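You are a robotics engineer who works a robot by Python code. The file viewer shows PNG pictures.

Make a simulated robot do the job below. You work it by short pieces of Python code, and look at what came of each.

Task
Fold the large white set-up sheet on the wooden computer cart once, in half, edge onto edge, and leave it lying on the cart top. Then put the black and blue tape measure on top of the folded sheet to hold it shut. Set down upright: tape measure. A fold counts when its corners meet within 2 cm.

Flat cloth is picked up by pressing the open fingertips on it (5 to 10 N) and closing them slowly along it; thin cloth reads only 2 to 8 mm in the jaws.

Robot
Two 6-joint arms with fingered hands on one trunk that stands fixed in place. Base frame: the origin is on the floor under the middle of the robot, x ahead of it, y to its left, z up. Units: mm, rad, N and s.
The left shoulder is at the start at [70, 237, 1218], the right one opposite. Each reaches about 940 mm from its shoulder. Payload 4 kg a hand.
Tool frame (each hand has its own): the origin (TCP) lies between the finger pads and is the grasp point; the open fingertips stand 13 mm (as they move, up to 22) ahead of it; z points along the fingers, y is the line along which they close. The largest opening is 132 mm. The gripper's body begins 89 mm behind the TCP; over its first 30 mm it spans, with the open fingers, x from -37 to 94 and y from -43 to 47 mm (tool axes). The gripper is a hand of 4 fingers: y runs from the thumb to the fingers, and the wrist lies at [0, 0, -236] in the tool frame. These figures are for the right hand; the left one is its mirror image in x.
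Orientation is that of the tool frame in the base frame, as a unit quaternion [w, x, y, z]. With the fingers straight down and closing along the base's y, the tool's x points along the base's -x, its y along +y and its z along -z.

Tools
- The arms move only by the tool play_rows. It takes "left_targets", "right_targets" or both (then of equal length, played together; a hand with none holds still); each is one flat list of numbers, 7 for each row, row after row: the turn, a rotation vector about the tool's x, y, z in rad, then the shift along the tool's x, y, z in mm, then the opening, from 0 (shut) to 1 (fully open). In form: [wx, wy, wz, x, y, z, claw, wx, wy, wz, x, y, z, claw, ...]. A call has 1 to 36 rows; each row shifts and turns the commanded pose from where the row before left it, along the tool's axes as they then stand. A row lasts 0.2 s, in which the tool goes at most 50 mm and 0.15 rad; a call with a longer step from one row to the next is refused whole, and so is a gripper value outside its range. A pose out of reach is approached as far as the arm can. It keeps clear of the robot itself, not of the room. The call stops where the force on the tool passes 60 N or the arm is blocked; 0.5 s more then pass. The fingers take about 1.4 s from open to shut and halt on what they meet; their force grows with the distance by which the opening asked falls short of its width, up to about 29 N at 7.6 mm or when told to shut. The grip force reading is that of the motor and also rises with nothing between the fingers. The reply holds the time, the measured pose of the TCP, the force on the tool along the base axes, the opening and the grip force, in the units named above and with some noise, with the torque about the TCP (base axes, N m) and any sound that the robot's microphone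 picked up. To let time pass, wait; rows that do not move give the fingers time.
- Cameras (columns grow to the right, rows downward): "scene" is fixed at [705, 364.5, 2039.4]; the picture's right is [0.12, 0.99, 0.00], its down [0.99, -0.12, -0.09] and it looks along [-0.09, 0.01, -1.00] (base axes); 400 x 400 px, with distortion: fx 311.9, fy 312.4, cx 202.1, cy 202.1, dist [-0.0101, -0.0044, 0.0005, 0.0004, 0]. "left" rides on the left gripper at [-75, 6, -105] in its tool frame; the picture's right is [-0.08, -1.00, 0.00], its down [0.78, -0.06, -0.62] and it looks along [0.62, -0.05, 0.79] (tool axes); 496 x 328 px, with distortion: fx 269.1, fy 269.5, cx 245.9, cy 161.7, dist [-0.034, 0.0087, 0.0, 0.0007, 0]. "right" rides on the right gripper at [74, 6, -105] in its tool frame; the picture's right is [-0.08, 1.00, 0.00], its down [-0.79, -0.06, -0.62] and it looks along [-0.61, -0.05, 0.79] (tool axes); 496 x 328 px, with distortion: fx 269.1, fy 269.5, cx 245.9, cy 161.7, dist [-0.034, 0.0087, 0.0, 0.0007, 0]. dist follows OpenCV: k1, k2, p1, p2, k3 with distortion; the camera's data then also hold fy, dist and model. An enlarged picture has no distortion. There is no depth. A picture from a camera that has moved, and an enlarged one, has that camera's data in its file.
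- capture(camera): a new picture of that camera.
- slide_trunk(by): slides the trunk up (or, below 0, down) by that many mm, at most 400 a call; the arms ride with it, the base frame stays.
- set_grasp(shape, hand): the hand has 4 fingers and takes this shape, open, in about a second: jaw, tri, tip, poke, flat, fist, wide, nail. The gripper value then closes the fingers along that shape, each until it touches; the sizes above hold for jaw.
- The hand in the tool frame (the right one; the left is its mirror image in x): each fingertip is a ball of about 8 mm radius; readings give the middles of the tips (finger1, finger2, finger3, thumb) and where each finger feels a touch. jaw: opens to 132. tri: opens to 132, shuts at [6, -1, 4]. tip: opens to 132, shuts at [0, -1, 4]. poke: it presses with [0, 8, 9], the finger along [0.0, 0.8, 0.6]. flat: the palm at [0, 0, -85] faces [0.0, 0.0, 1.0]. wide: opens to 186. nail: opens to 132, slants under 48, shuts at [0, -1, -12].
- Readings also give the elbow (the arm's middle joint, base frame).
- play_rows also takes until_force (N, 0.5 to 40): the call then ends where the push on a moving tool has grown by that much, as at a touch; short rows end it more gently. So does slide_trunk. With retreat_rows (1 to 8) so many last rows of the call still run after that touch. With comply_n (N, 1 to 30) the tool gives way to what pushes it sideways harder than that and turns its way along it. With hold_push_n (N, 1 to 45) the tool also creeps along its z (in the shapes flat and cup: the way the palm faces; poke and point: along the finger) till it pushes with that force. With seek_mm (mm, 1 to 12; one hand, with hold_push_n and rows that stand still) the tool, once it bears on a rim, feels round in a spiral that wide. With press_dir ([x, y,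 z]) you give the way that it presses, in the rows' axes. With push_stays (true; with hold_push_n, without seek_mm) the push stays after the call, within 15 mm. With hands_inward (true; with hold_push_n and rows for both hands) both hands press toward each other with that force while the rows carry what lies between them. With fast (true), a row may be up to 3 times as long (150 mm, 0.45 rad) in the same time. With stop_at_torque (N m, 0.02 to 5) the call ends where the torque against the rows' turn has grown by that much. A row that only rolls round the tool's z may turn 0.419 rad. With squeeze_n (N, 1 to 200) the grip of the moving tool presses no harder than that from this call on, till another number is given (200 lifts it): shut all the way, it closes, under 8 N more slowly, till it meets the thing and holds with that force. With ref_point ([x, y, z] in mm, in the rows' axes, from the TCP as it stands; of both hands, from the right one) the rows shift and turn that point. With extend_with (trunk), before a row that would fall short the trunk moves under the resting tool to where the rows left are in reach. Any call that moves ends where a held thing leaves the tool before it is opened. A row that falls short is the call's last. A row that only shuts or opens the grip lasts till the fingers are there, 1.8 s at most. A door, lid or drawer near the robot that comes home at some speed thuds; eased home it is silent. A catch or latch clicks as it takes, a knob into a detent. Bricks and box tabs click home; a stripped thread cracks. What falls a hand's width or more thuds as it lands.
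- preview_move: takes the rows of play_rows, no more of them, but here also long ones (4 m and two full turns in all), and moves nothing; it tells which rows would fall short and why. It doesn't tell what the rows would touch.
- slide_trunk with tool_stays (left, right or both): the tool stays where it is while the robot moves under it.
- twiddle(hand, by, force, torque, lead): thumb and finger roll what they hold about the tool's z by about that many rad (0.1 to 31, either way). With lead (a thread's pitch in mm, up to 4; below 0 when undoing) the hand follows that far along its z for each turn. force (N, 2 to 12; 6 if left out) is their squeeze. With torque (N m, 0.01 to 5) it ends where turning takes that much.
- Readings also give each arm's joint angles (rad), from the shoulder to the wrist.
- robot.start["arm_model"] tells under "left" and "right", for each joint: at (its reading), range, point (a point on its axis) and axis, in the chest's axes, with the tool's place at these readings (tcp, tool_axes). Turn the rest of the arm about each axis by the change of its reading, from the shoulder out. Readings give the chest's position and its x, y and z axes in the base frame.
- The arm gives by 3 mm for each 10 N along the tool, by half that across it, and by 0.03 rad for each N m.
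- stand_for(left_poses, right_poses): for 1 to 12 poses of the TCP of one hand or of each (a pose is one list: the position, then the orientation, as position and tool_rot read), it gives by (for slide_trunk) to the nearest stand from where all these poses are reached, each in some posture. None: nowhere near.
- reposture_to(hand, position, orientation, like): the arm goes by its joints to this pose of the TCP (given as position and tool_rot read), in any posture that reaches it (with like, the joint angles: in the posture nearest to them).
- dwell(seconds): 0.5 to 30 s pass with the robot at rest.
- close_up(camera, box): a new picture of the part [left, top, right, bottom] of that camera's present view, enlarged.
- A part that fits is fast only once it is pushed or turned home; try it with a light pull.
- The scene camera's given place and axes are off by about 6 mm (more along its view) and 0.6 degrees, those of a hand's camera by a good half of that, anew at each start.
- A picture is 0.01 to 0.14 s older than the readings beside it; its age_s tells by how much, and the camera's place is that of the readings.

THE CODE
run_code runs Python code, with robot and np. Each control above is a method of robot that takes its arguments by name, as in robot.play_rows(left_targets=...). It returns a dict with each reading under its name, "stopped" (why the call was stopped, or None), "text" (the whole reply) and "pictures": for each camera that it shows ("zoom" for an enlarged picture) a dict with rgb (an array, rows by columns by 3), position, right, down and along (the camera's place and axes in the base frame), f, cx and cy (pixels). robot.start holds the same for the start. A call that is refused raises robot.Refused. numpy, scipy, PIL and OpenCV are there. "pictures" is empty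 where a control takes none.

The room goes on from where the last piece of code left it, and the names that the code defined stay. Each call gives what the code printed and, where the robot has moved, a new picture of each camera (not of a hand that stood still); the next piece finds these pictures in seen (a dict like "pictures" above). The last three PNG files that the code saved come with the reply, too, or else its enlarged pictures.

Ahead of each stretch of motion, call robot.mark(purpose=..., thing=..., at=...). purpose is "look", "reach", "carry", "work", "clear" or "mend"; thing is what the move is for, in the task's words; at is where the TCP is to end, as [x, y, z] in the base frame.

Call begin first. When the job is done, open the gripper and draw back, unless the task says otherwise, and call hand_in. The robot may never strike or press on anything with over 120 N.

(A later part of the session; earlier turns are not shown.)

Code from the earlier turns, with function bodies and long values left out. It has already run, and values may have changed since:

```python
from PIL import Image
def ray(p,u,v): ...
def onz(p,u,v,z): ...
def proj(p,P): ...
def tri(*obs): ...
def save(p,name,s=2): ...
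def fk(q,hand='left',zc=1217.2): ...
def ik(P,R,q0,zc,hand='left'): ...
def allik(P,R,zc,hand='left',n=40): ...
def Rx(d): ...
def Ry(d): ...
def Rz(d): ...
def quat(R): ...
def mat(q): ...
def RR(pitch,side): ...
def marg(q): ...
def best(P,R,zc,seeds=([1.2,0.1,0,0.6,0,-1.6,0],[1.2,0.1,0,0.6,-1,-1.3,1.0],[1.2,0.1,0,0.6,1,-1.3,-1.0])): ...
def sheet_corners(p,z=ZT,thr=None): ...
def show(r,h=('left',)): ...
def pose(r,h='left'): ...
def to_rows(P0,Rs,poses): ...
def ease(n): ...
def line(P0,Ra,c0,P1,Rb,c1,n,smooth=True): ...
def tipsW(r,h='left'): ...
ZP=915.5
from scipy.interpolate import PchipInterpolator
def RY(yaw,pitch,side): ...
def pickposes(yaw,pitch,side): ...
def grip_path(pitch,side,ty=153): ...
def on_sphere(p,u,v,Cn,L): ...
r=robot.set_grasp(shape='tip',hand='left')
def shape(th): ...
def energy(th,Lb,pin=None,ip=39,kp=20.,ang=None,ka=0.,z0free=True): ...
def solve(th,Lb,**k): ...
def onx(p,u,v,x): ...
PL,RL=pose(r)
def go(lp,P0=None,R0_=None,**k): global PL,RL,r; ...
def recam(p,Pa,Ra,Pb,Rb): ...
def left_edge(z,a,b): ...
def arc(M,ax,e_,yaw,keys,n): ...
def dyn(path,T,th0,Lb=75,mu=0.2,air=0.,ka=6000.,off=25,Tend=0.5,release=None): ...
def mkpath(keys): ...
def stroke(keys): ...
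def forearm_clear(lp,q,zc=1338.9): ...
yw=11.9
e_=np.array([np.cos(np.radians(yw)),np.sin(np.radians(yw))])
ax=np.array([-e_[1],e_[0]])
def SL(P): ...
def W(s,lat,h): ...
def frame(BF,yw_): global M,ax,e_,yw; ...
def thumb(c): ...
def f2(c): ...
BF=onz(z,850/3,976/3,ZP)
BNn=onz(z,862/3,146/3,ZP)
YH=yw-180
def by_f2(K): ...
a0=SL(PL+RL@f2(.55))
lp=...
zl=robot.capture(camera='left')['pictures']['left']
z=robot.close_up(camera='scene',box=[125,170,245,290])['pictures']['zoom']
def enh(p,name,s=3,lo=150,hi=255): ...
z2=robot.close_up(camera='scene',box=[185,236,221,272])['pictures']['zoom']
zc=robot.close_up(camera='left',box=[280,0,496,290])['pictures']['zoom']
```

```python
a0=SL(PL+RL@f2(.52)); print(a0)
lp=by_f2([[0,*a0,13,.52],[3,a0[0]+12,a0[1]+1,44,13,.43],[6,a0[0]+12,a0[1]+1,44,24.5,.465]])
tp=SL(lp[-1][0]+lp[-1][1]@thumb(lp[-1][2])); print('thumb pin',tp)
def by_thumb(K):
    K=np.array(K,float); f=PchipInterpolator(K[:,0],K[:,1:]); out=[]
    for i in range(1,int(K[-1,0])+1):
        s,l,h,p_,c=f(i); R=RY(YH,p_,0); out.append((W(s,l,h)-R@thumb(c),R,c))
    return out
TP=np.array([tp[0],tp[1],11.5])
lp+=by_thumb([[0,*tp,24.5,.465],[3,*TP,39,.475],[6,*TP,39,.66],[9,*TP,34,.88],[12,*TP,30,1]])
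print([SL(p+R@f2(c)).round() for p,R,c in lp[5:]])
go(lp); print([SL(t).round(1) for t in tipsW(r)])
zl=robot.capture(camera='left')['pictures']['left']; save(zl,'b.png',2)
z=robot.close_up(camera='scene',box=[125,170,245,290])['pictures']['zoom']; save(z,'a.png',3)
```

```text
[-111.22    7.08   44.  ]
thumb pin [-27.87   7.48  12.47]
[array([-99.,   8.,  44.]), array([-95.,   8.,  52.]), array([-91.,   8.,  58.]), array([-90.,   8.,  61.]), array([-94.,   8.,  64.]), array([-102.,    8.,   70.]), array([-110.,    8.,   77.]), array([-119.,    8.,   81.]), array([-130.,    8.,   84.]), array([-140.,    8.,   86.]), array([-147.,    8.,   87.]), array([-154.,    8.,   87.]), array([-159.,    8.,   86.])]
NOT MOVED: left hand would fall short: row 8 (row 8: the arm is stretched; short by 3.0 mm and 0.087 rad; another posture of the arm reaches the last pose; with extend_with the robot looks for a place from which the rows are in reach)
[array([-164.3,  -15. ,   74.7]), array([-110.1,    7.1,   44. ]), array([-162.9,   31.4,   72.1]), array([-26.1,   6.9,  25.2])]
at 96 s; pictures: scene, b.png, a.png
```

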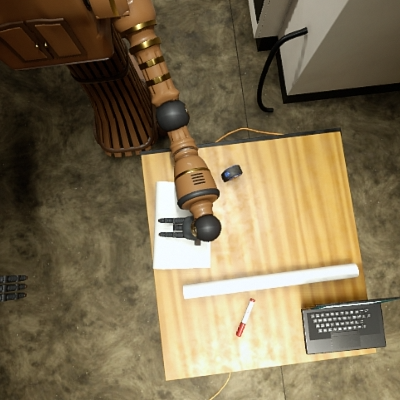

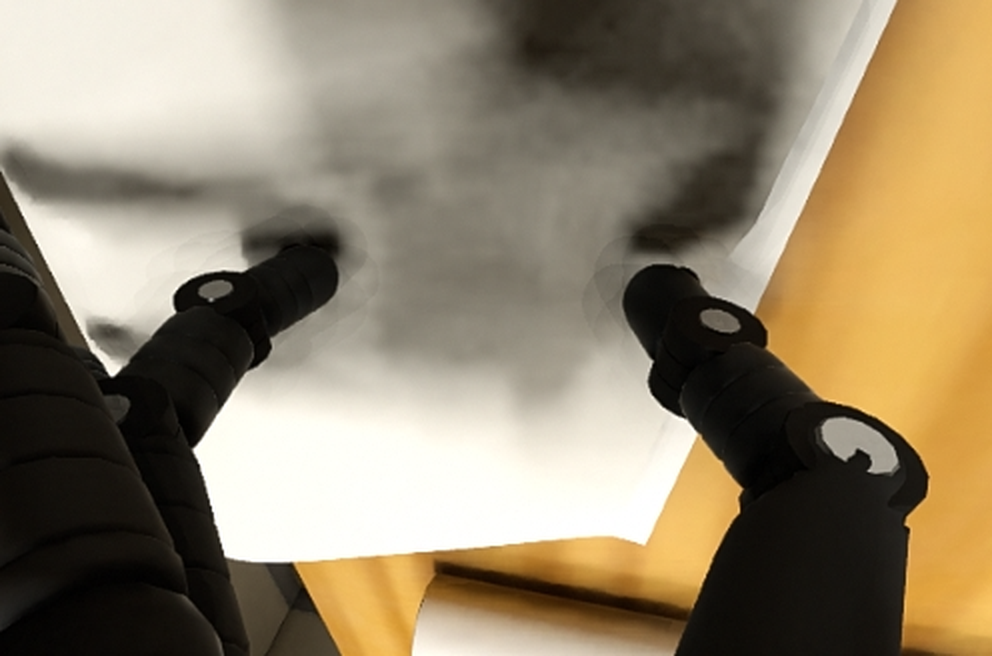

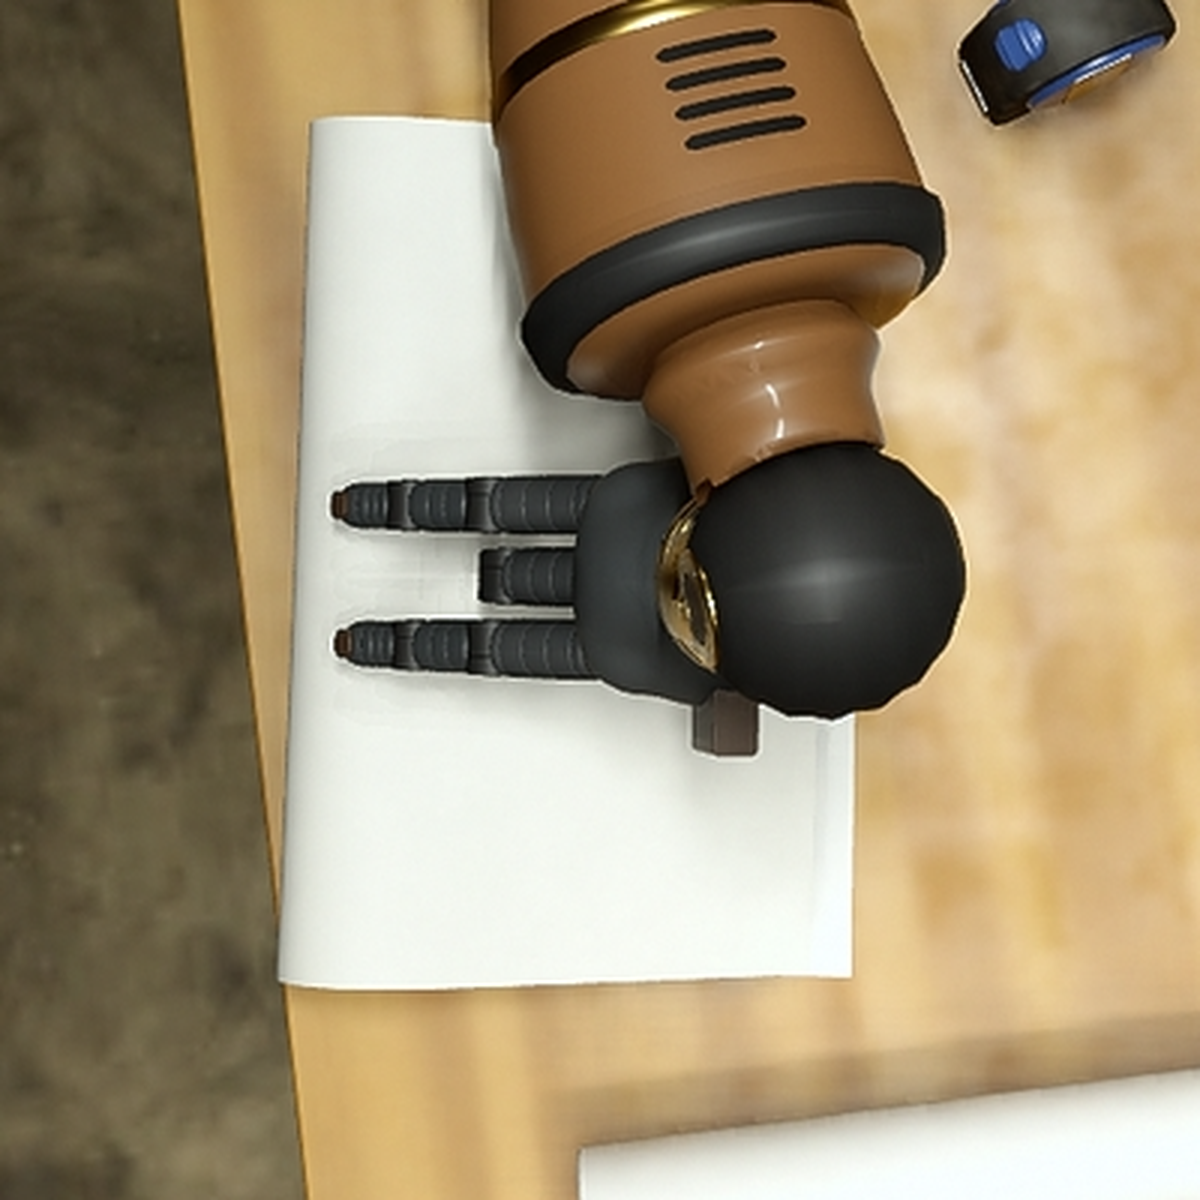

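```python
def by_tip(K,fn):
    K=np.array(K,float); f=PchipInterpolator(K[:,0],K[:,1:]); out=[]
    for i in range(1,int(K[-1,0])+1):
        s,l,h,p_,sd,c=f(i); R=RY(YH,p_,sd); out.append((W(s,l,h)-R@fn(c),R,c))
    return out
lp=by_tip([[0,*a0,13,0,.52],[3,a0[0]+12,a0[1]+1,44,13,-2,.43],[6,a0[0]+12,a0[1]+1,44,24.5,-6,.465]],f2)
tp=SL(lp[-1][0]+lp[-1][1]@thumb(lp[-1][2])); TP=np.array([tp[0],tp[1],11.5])
lp+=by_tip([[0,*tp,24.5,-6,.465],[3,*TP,38,-9,.475],[6,*TP,38,-7,.66],[9,*TP,34,-3,.88],[12,*TP,30,0,1]],thumb)
print([round(float(best(p,R,1338.9,seeds=(r['left_joint angles'],))[0][3]),2) for p,R,c in lp[::2]])
go(lp); print([SL(t).round(1) for t in tipsW(r)])
zl=robot.capture(camera='left')['pictures']['left']; save(zl,'b.png',2)
z=robot.close_up(camera='scene',box=[125,170,245,290])['pictures']['zoom']; save(z,'a.png',3)
```

```text
[0.87, 0.9, 0.88, 0.75, 0.63, 0.63, 0.63, 0.66, 0.67]
t 100.5 stopped None chest [0.9, -0.7, 1338.9]
left P [688.5, 305.2, 969.0] z [-0.07 -0.5  -0.87] y [-0.12 -0.86  0.5 ] F [0.7, -0.3, 0.1] gap 131.0 grip 0.0
   q [0.972, 0.293, 0.0, 0.677, 0.674, -1.838, -1.843] tips [[-22.9, 103.6, -12.7], [-0.2, 73.5, 4.8], [23.5, 99.9, -9.9], [-0.3, -73.5, 3.7]]
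[array([-174.6,  -13.9,  116.5]), array([-157.3,    8.8,   86.2]), array([-172.8,   32.5,  112.2]), array([-29.6,   8.6,  13.4])]
at 101 s; pictures: scene, left, b.png, a.png
```

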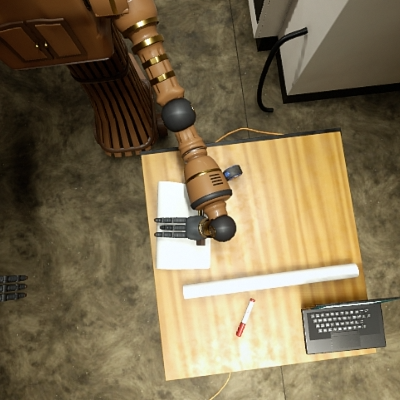

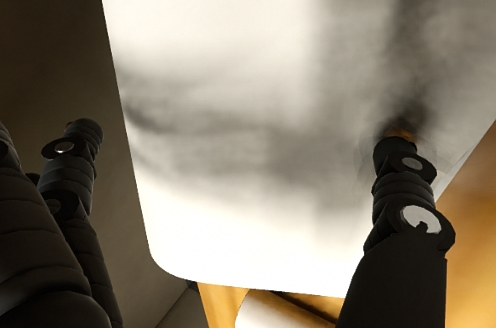

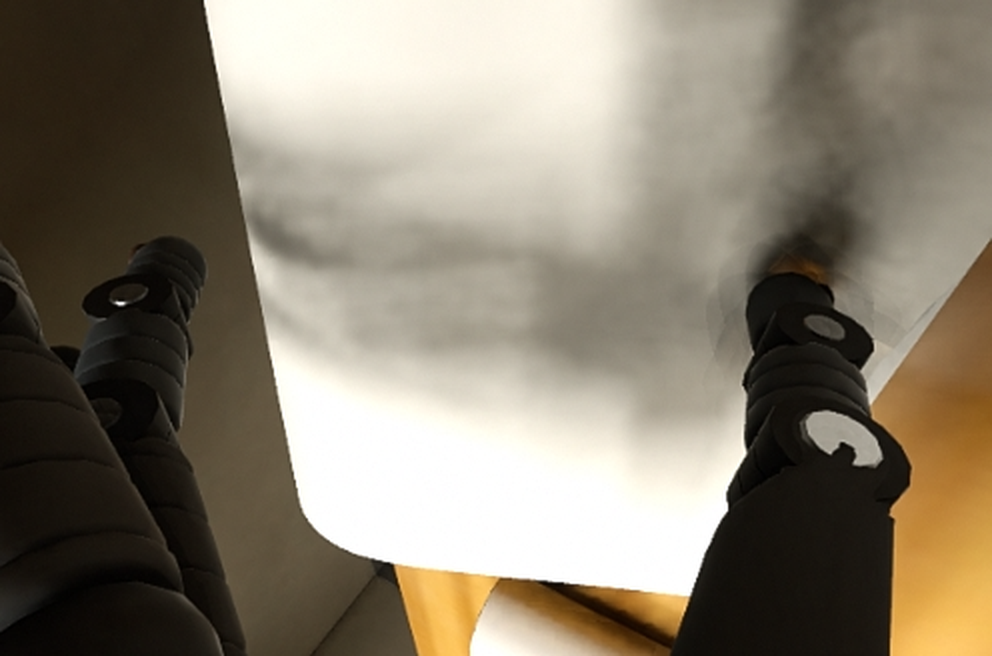

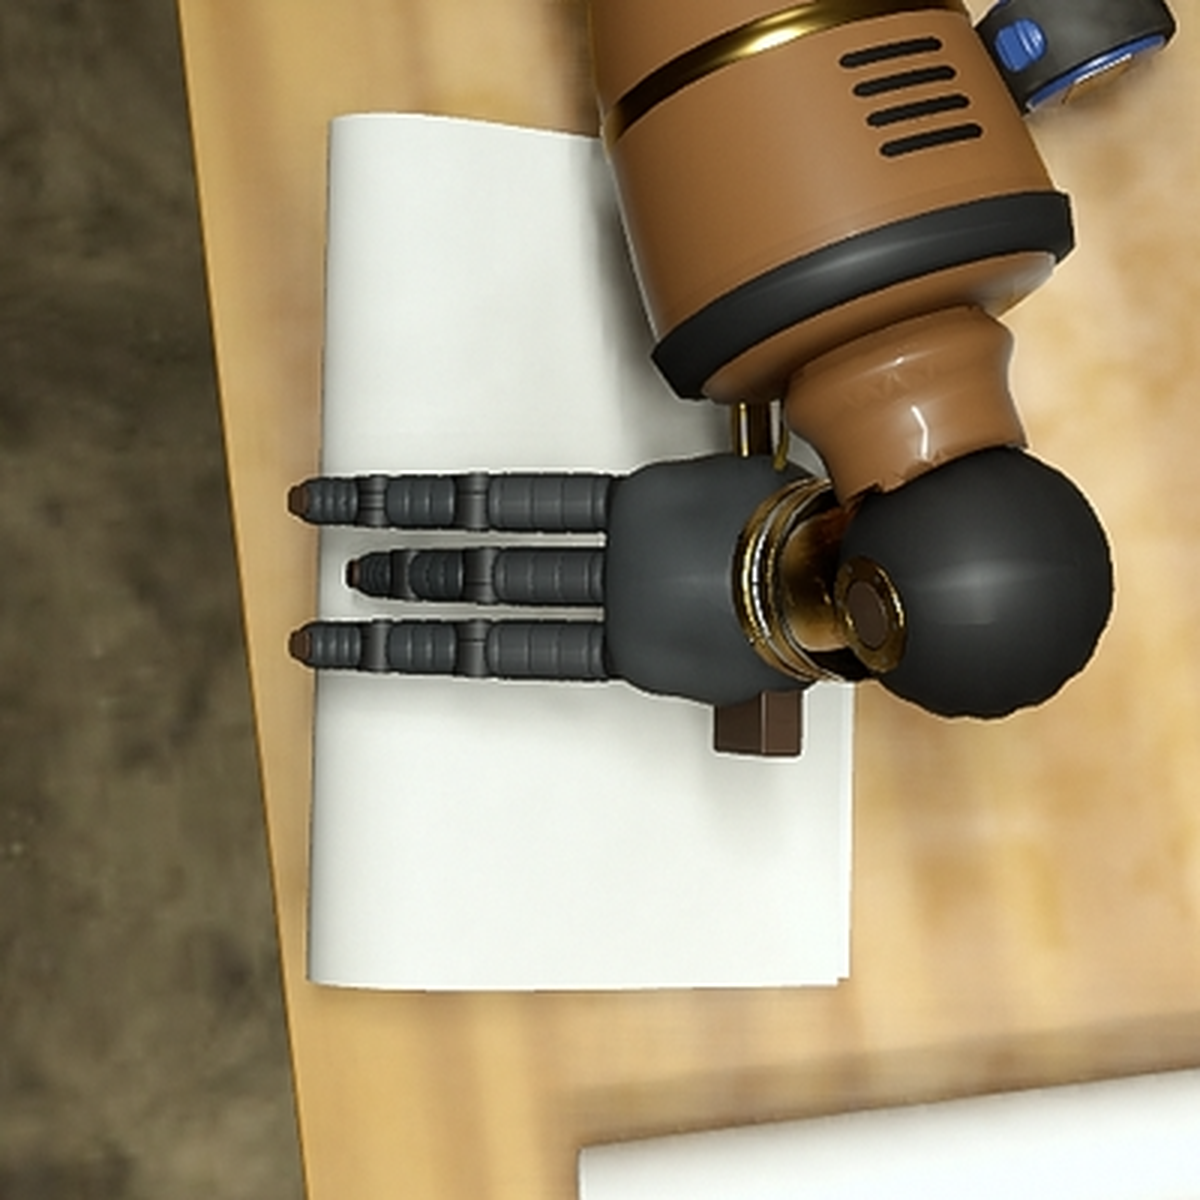

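```python
r=robot.set_grasp(shape='jaw',hand='left'); show(r); print([SL(t).round(1) for t in tipsW(r)])
def thumbJ(c): return np.array([0,-10-65*c,4.2])
tp=SL(PL+RL@thumbJ(1)); print(tp)
lp=by_tip([[0,*tp,30,0,1],[3,tp[0],tp[1],12.5,21,0,1],[8,tp[0]-1,tp[1],12.5,7,0,1],[12,tp[0]-1,tp[1],13,0.3,0,1]],thumbJ)
print(SL(lp[-1][0]+lp[-1][1]@[0,74,5.3]))
robot.mark(purpose='work',thing='set-up sheet',at=[float(round(a)) for a in lp[-1][0]])
go(lp); print([SL(t).round(1) for t in tipsW(r)])
zl=robot.capture(camera='left')['pictures']['left']; save(zl,'b.png',2)
z=robot.close_up(camera='scene',box=[125,170,245,290])['pictures']['zoom']; save(z,'a.png',3)
```

```text
t 101.6 stopped None chest [0.9, -0.5, 1338.9]
left P [688.4, 305.5, 968.9] z [-0.07 -0.5  -0.87] y [-0.12 -0.86  0.5 ] F [-0.3, -0.6, -0.8] gap 132.1 grip 0.0
   q [0.972, 0.293, 0.0, 0.677, 0.674, -1.838, -1.845] tips [[-23.1, 75.5, 5.0], [-0.2, 73.5, 4.8], [23.1, 76.0, 5.8], [-0.5, -75.1, 3.9]]
[array([-158.9,  -14.3,   86.9]), array([-157. ,    8.6,   86.1]), array([-159.7,   31.9,   86.5]), array([-28. ,   8.3,  12.4])]
[-28.91   7.69  11.74]
[-178.91    7.69   12.68]
t 104.5 stopped None chest [0.8, -0.6, 1338.9]
left P [686.2, 291.7, 934.1] z [-0.   -0.01 -1.  ] y [-0.14 -0.99  0.01] F [-0.4, 0.9, 0.2] gap 132.1 grip 0.1
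   q [0.805, 0.101, 0.0, 1.021, 0.082, -1.831, -1.763] tips [[-22.7, 73.2, 5.6], [-0.2, 73.5, 4.8], [22.6, 73.9, 4.5], [-0.5, -75.1, 3.9]]
[array([-178.3,  -14.1,   13.6]), array([-178.6,    8.4,   14.4]), array([-178.9,   31.2,   14.7]), array([-30. ,   7.9,  14.1])]
at 105 s; pictures: scene, left, b.png, a.png
```

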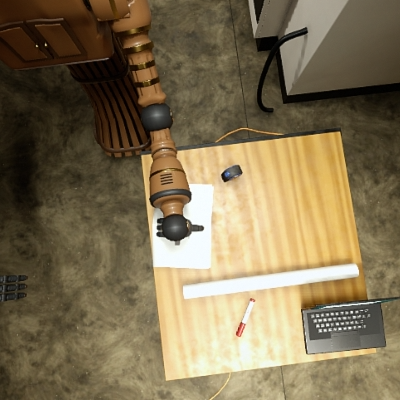

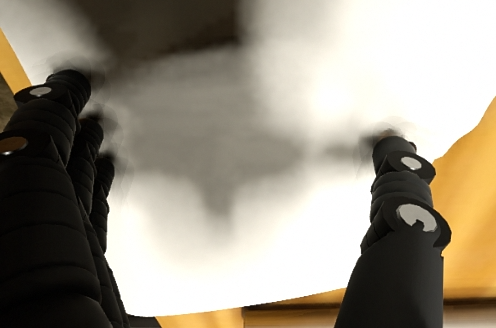

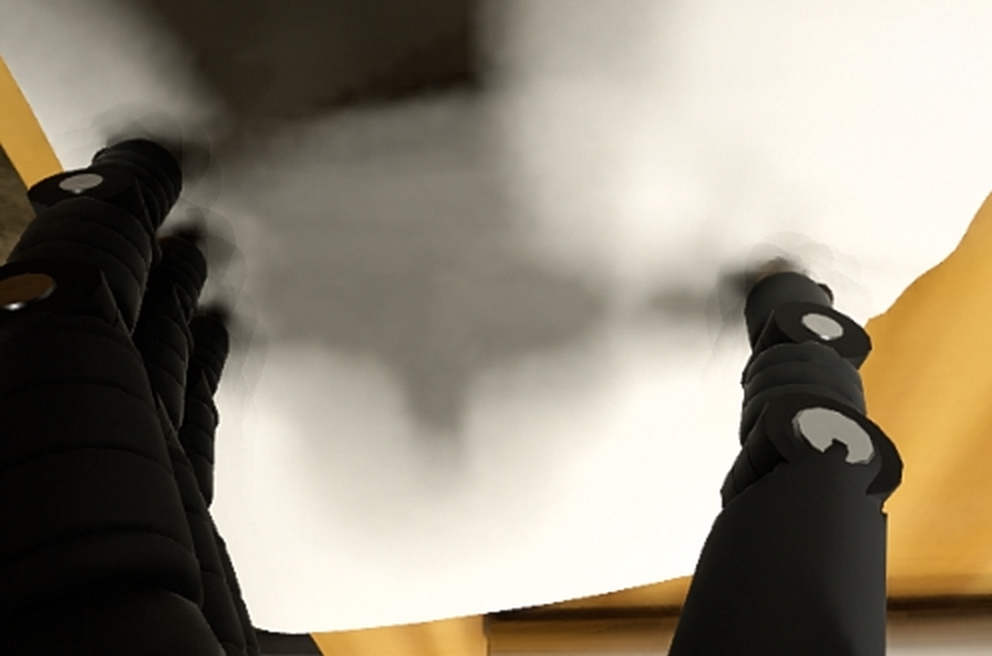

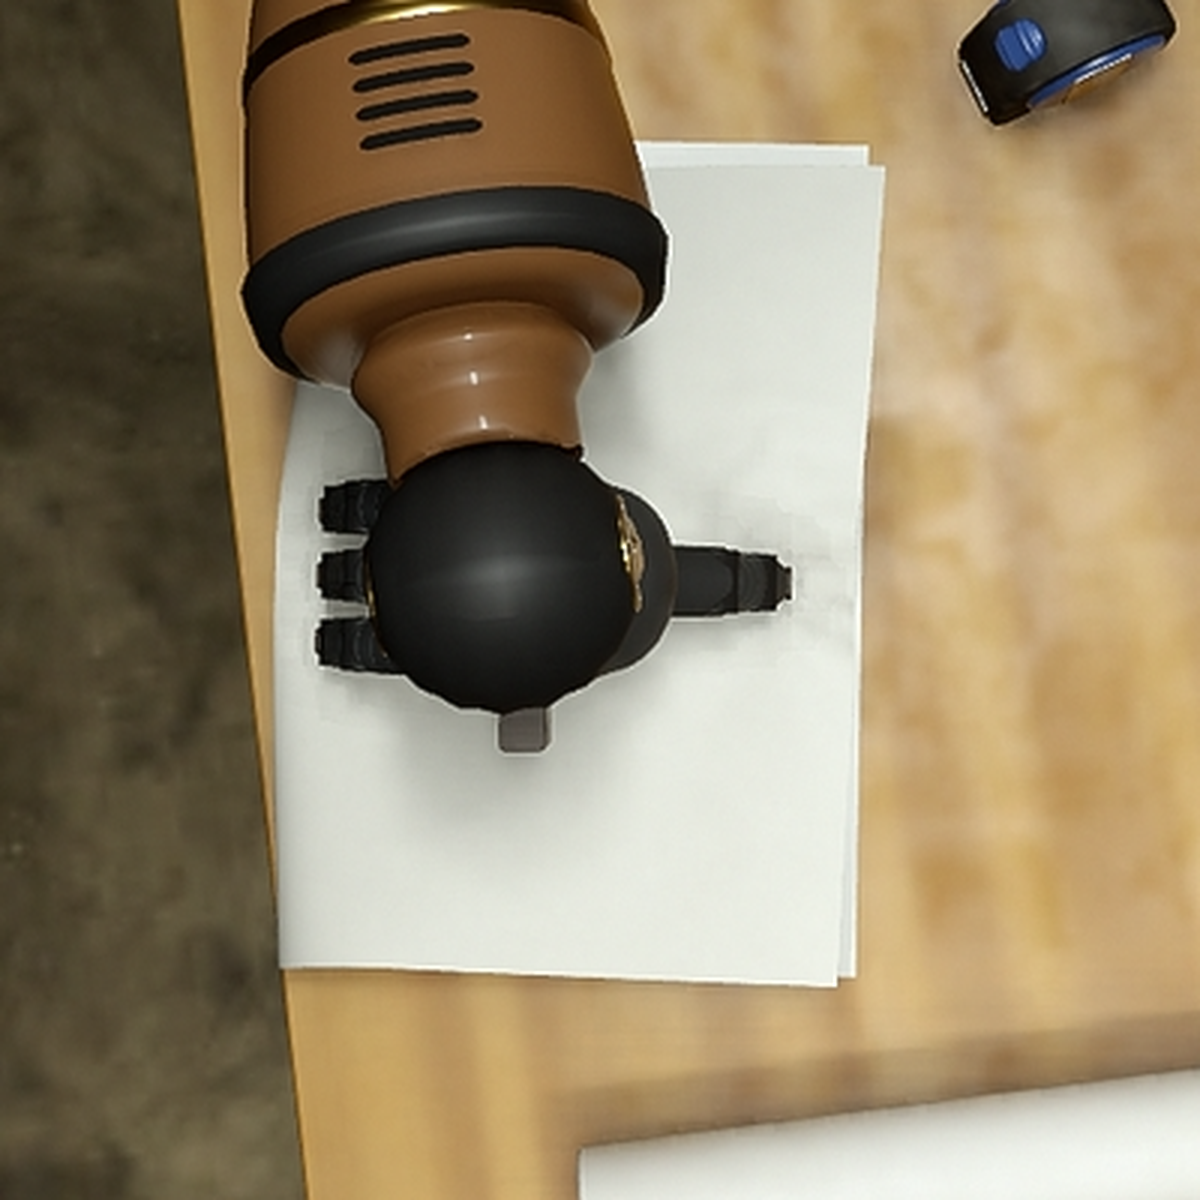

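```python
def fJ(c): return np.array([0,8+66*c,5.2])
a0=SL(PL+RL@fJ(1)); print(a0)
K=np.array([[0,*a0,0.3,0],[2,a0[0],a0[1]-.3,18,1.8,0.5],[5,a0[0],a0[1]-1,18,1.8,2.6],[8,a0[0],a0[1]-1,11.5,0,2.8]])
f=PchipInterpolator(K[:,0],K[:,1:]); lp=[]
for i in range(1,9):
    s,l,h,p_,dy=f(i); R=RY(YH+dy,p_,0); lp.append((W(s,l,h)-R@fJ(1),R,1))
print(SL(lp[-1][0]+lp[-1][1]@thumbJ(1)))
go(lp); print([SL(t).round(1) for t in tipsW(r)])
zl=robot.capture(camera='left')['pictures']['left']; save(zl,'b.png',2)
z=robot.close_up(camera='scene',box=[125,170,245,290])['pictures']['zoom']; save(z,'a.png',3)
```

```text
[-178.91    7.69   12.78]
[-30.09  -0.59  12.5 ]
t 106.7 stopped None chest [0.8, -0.6, 1338.9]
left P [681.9, 293.9, 932.8] z [-0.   -0.01 -1.  ] y [-0.1  -1.    0.01] F [0.1, 1.3, 0.7] gap 132.1 grip 0.1
   q [0.785, 0.105, 0.0, 1.051, 0.08, -1.84, -1.717] tips [[-22.7, 73.2, 5.6], [-0.2, 73.5, 4.8], [22.6, 73.9, 4.5], [-0.5, -75.1, 3.9]]
[array([-177.6,  -15.5,   12.2]), array([-176.9,    6.9,   12.9]), array([-176.3,   29.7,   13.2]), array([-28.5,   0.2,  12.9])]
at 107 s; pictures: scene, left, b.png, a.png
```

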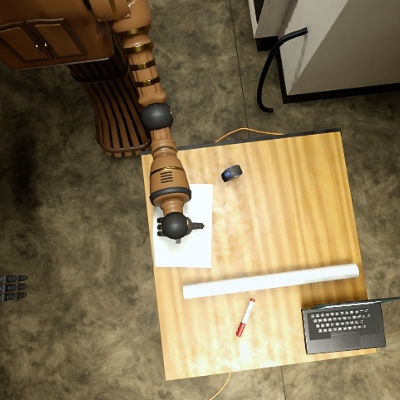

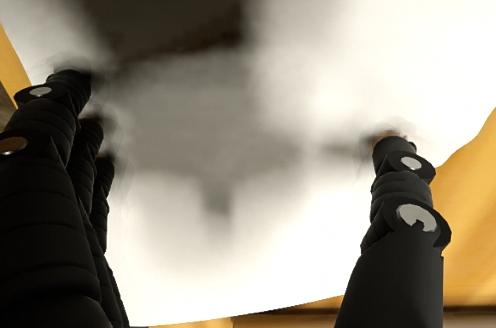

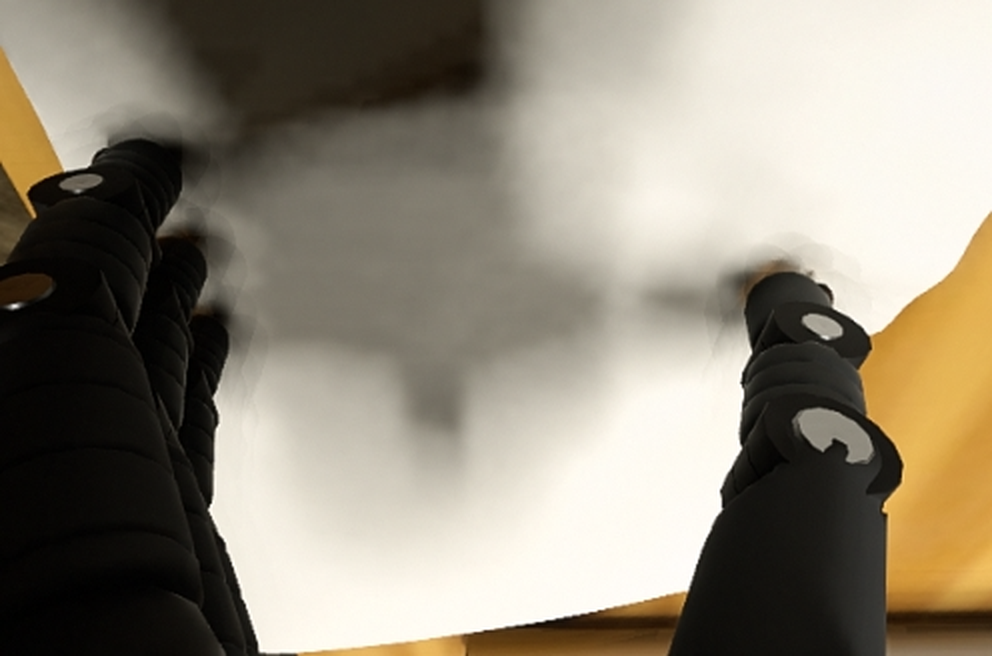

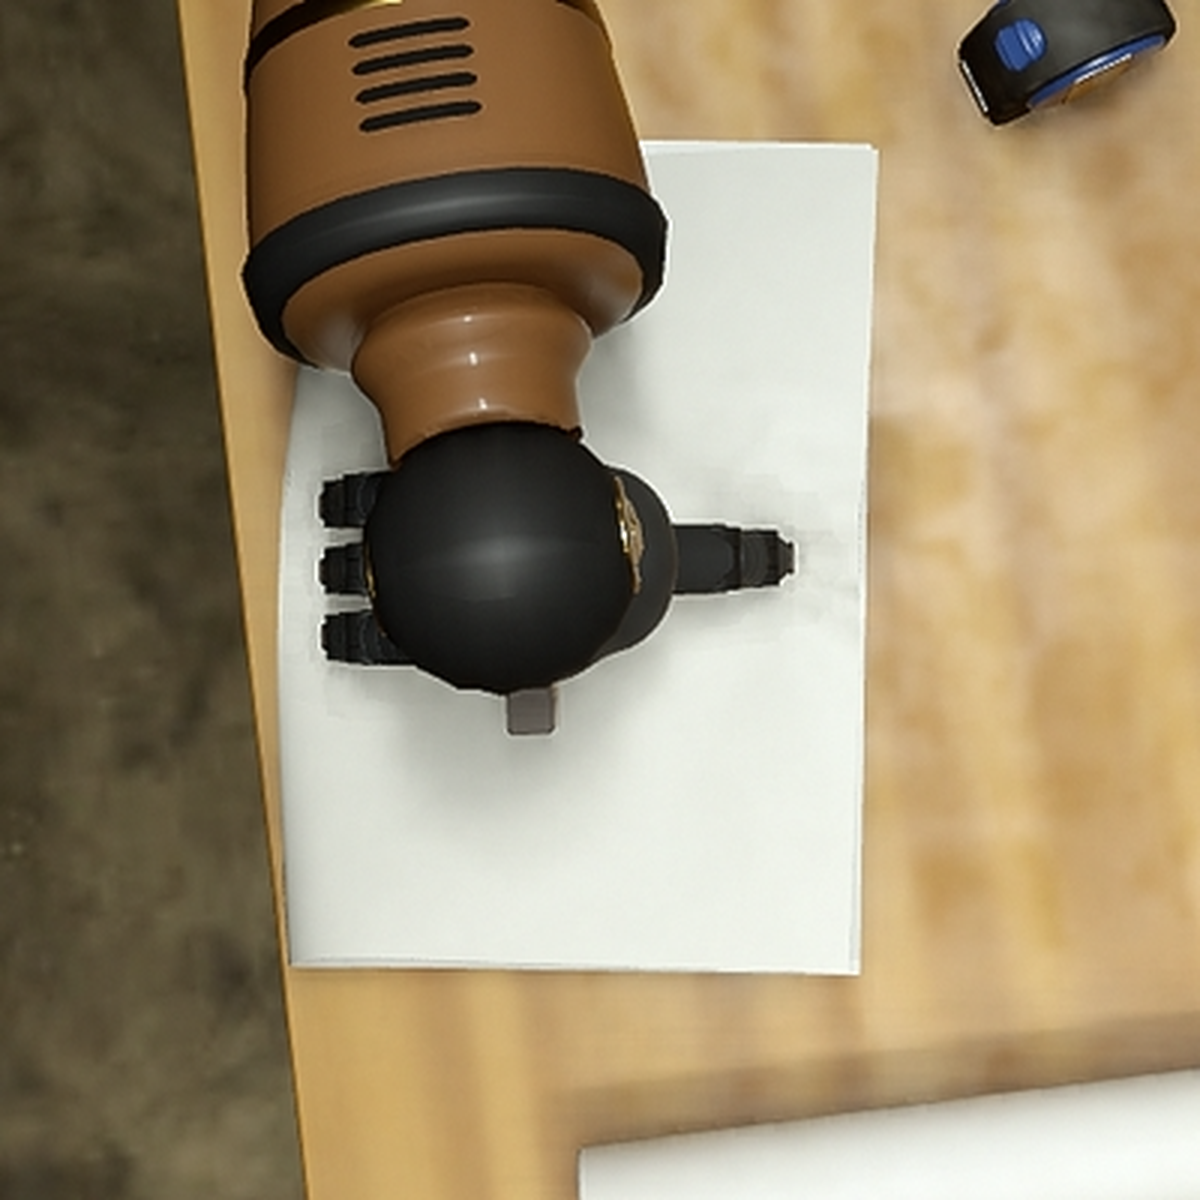

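```python
BF=onz(z,859/3,974/3,ZP); BNn=onz(z,871/3,144/3,ZP); frame(BF,np.degrees(np.arctan2(*(BF-BNn)[1::-1]))); print(BF,BNn,yw)
P1=PL+np.array([0,0,-2.5]); d=np.r_[ax*28+e_*2,0]
lp=line(PL,RL,1,P1,RL,1,2)+line(P1,RL,1,P1+d,RL,1,7)
robot.mark(purpose='work',thing='set-up sheet',at=[float(round(a)) for a in lp[-1][0]])
go(lp); print([SL(t).round(1) for t in tipsW(r)])
z=robot.close_up(camera='scene',box=[135,170,255,290])['pictures']['zoom']; save(z,'a.png',3)
```

```text
[839.08 379.54 915.5 ] [544.1  420.96 915.5 ] -7.993610289245996
t 109.4 stopped None chest [0.8, -0.5, 1338.9]
left P [686.9, 319.5, 930.5] z [-0.   -0.01 -1.  ] y [-0.1  -1.    0.01] F [0.4, -0.2, 0.0] gap 131.3 grip 0.0
   q [0.815, 0.148, 0.0, 0.984, 0.108, -1.806, -1.747] tips [[-22.7, 73.2, 5.6], [-0.2, 73.5, 4.8], [22.6, 73.9, 4.5], [0.3, -75.8, 2.8]]
[array([-154.8,  -13.4,    9.9]), array([-154.1,    9.1,   10.6]), array([-153.5,   31.9,   10.9]), array([-4.9,  3.2, 11.7])]
at 110 s; pictures: scene, left, a.png
```

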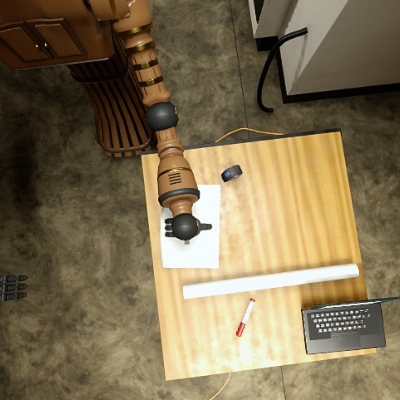

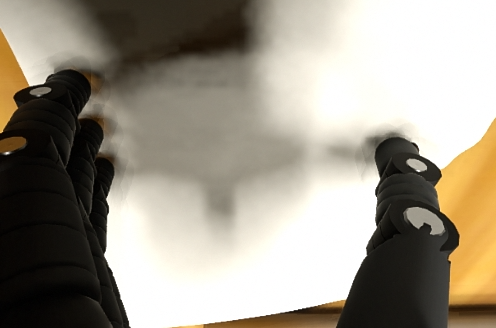

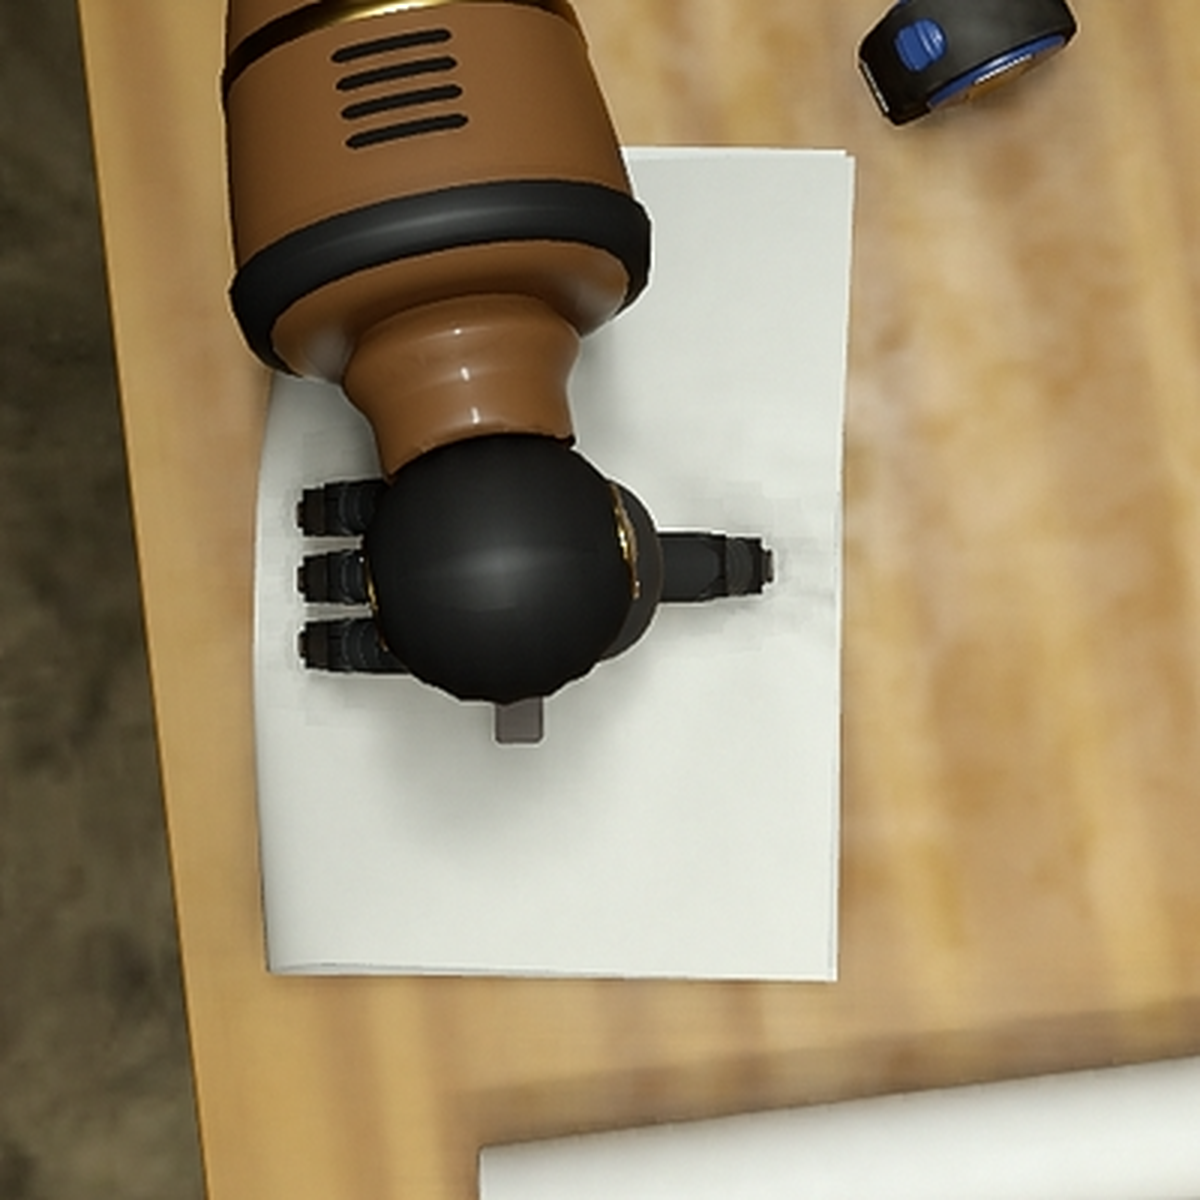

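```python
BF=onz(z,836/3,981/3,ZP); BNn=onz(z,846/3,150/3,ZP); frame(BF,np.degrees(np.arctan2(*(BF-BNn)[1::-1]))); print(BF,BNn,yw)
tp=SL(PL+RL@thumbJ(1)); YH=np.degrees(np.arctan2(-RL[0,1],RL[1,1]))-360; print(tp,YH)
lp=by_tip([[0,*tp,0,0,1],[2,tp[0],tp[1],11,4,0,1],[5,tp[0],tp[1],12,17,0,1],[6,tp[0],tp[1],12,18,0,1]],thumbJ)
go(lp); print([SL(t).round(1) for t in tipsW(r)])
zl=robot.capture(camera='left')['pictures']['left']; save(zl,'b.png',2)
z=robot.close_up(camera='scene',box=[135,170,255,290])['pictures']['zoom']; save(z,'a.png',3)
```

```text
[844.84 406.36 915.5 ] [549.61 447.75 915.5 ] -7.980243303965996
[-32.65   0.19  10.  ] -185.17874835410282
t 111.3 stopped None chest [0.8, -0.4, 1338.9]
left P [688.4, 325.4, 954.8] z [-0.03 -0.31 -0.95] y [-0.09 -0.94  0.32] F [0.4, -0.1, 0.1] gap 131.2 grip 0.0
   q [0.899, 0.269, 0.0, 0.841, 0.489, -1.833, -1.772] tips [[-22.7, 73.2, 5.6], [-0.2, 73.5, 4.8], [22.6, 73.9, 4.5], [0.3, -75.8, 2.8]]
[array([-174.1,  -14.4,   57.2]), array([-173.1,    8. ,   58. ]), array([-172.3,   30.8,   58.4]), array([-30.9,   1.7,  12.7])]
at 112 s; pictures: scene, left, b.png, a.png
```

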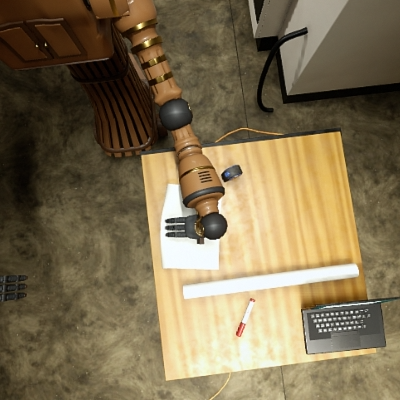

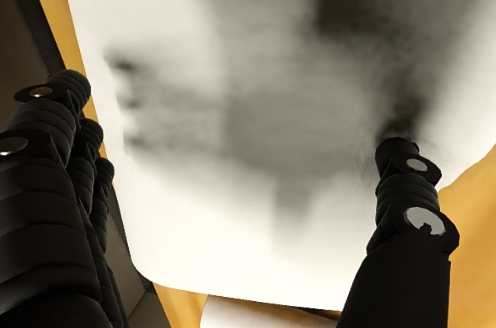

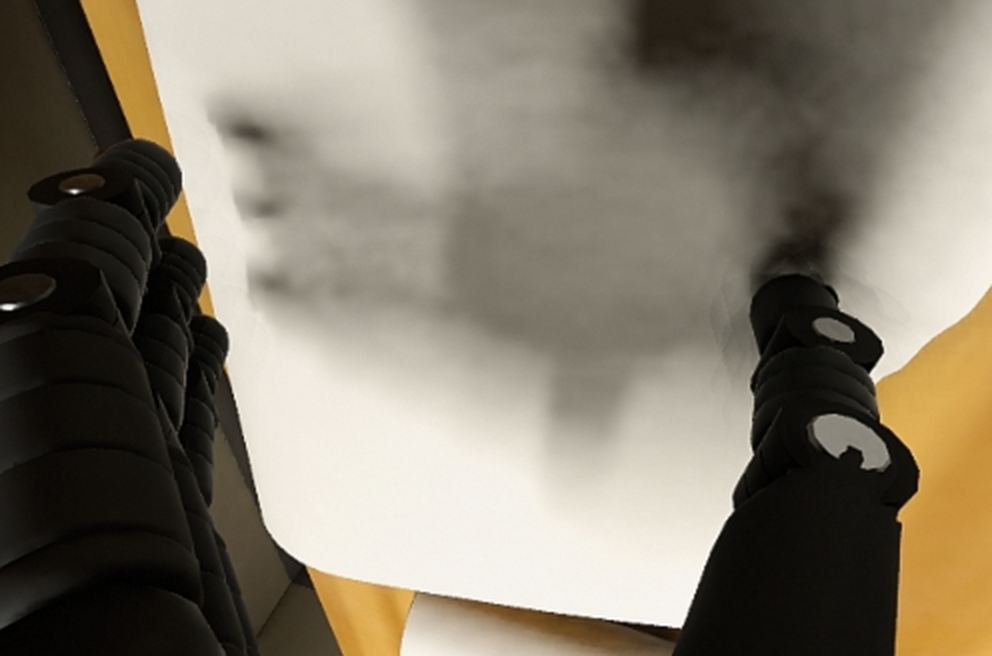

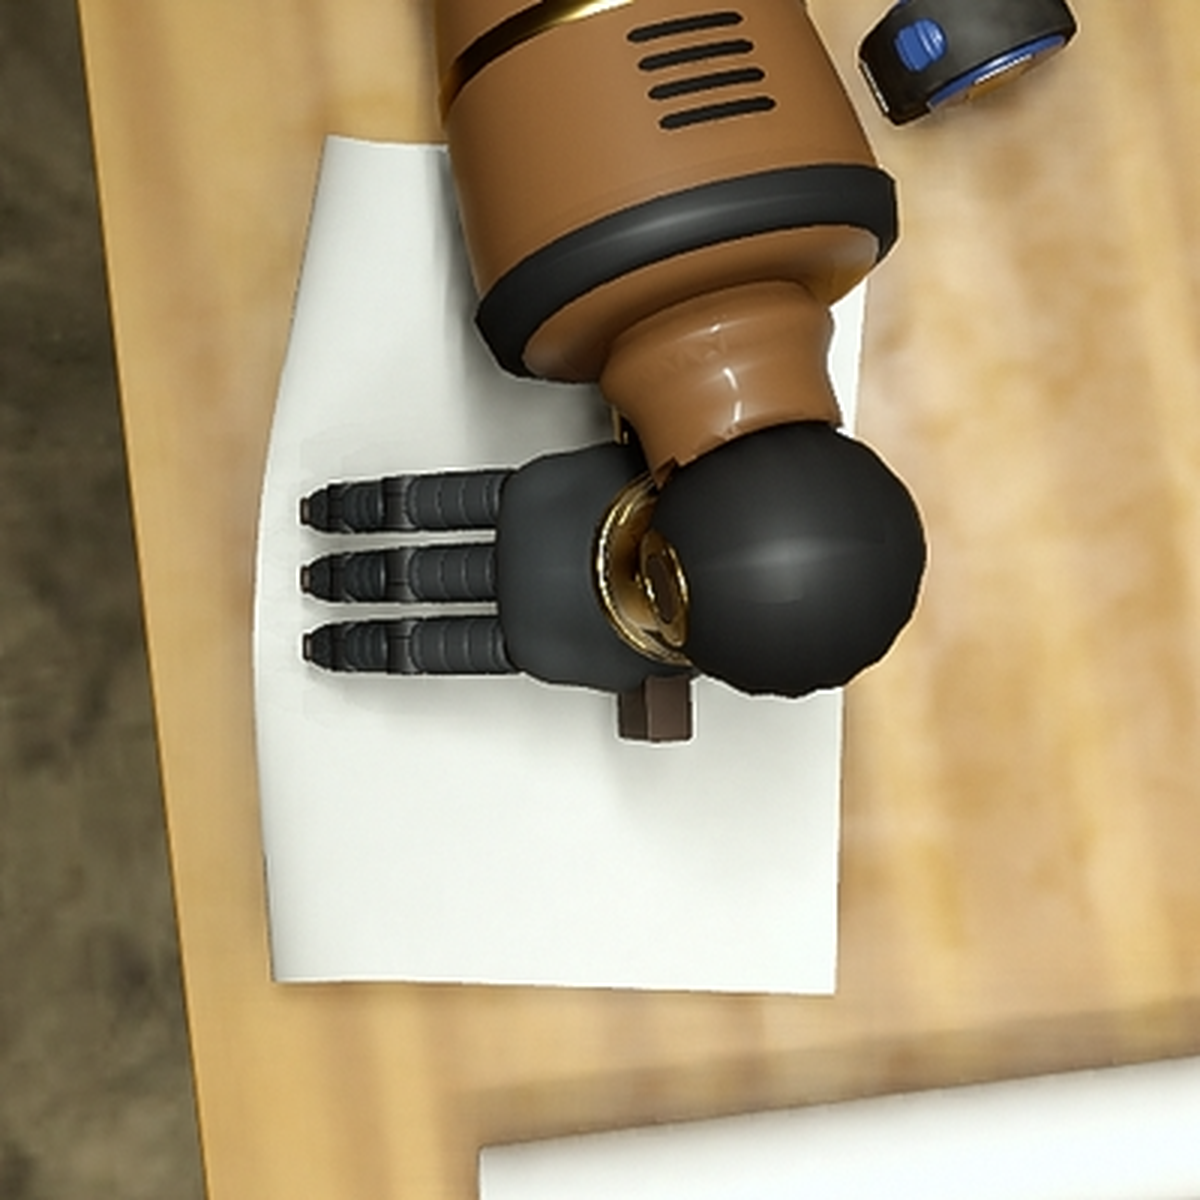

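```python
tp=SL(PL+RL@thumbJ(1)); YH0=YH; YH=yw-180
def by_thumbJ(K):
    K=np.array(K,float); f=PchipInterpolator(K[:,0],K[:,1:]); out=[]
    for i in range(1,int(K[-1,0])+1):
        s,l,h,p_,sd,y_=f(i); R=RY(y_,p_,sd); out.append((W(s,l,h)-R@thumbJ(1),R,1))
    return out
K=[[0,*tp,18,0,YH0],[2,tp[0],tp[1]+3,28,17,-1,YH0],[4,-35,40,40,15,-6,YH],[7,-41,98,30,13,-13,YH],[9,-42,104,15,13,-14,YH],[12,-42,104,14,6,-13,YH],[15,-42,104,13,0,-11.5,YH]]
lp=by_thumbJ(K)
for p,R,c in lp[6::2]: print([SL(p+R@[x,74,5.2]).round() for x in (-23,0,23)],best(p,R,1338.9,seeds=(r['left_joint angles'],)))
robot.mark(purpose='work',thing='set-up sheet',at=[float(round(a)) for a in lp[-1][0]])
go(lp); print([SL(t).round(1) for t in tipsW(r)])
zl=robot.capture(camera='left')['pictures']['left']; save(zl,'b.png',2)
z=robot.close_up(camera='scene',box=[135,170,255,290])['pictures']['zoom']; save(z,'a.png',3)
```

```text
[array([-188.,   76.,   58.]), array([-186.,   98.,   63.]), array([-185.,  121.,   68.])] (array([ 1.08,  0.19,  0.  ,  0.55,  0.37, -1.48, -1.85]), np.float64(4.35137996518812e-13))
[array([-189.,   82.,   42.]), array([-187.,  104.,   48.]), array([-186.,  127.,   53.])] (array([ 1.1 ,  0.18,  0.  ,  0.46,  0.37, -1.4 , -1.87]), np.float64(3.65606137671015e-13))
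[array([-190.,   82.,   31.]), array([-189.,  104.,   36.]), array([-189.,  127.,   41.])] (array([ 1.07,  0.16,  0.  ,  0.51,  0.28, -1.4 , -1.84]), np.float64(6.871920555669167e-12))
[array([-191.,   82.,   18.]), array([-191.,  104.,   23.]), array([-190.,  127.,   28.])] (array([ 1.06,  0.12,  0.  ,  0.53,  0.18, -1.4 , -1.82]), np.float64(5.130557252714456e-12))
[array([-191.,   82.,    7.]), array([-191.,  104.,   12.]), array([-191.,  127.,   17.])] (array([ 1.07,  0.1 ,  0.  ,  0.51,  0.09, -1.38, -1.8 ]), np.float64(2.7656015990338275e-13))
t 115.6 stopped None chest [0.9, -0.7, 1338.9]
left P [784.8, 296.7, 932.8] z [ 0.2  -0.03 -0.98] y [-0.14 -0.99  0.  ] F [-0.1, -0.2, -0.3] gap 131.2 grip 0.1
   q [1.058, 0.101, 0.0, 0.525, 0.098, -1.388, -1.799] tips [[-22.7, 73.2, 5.6], [-0.2, 73.5, 4.8], [22.6, 73.9, 4.5], [0.3, -75.8, 2.8]]
[array([-190.2,   83.3,    7.3]), array([-190.4,  105.2,   12.7]), array([-190.8,  127.5,   17.6]), array([-41.1, 105. ,  14.5])]
at 116 s; pictures: scene, left, b.png, a.png
```

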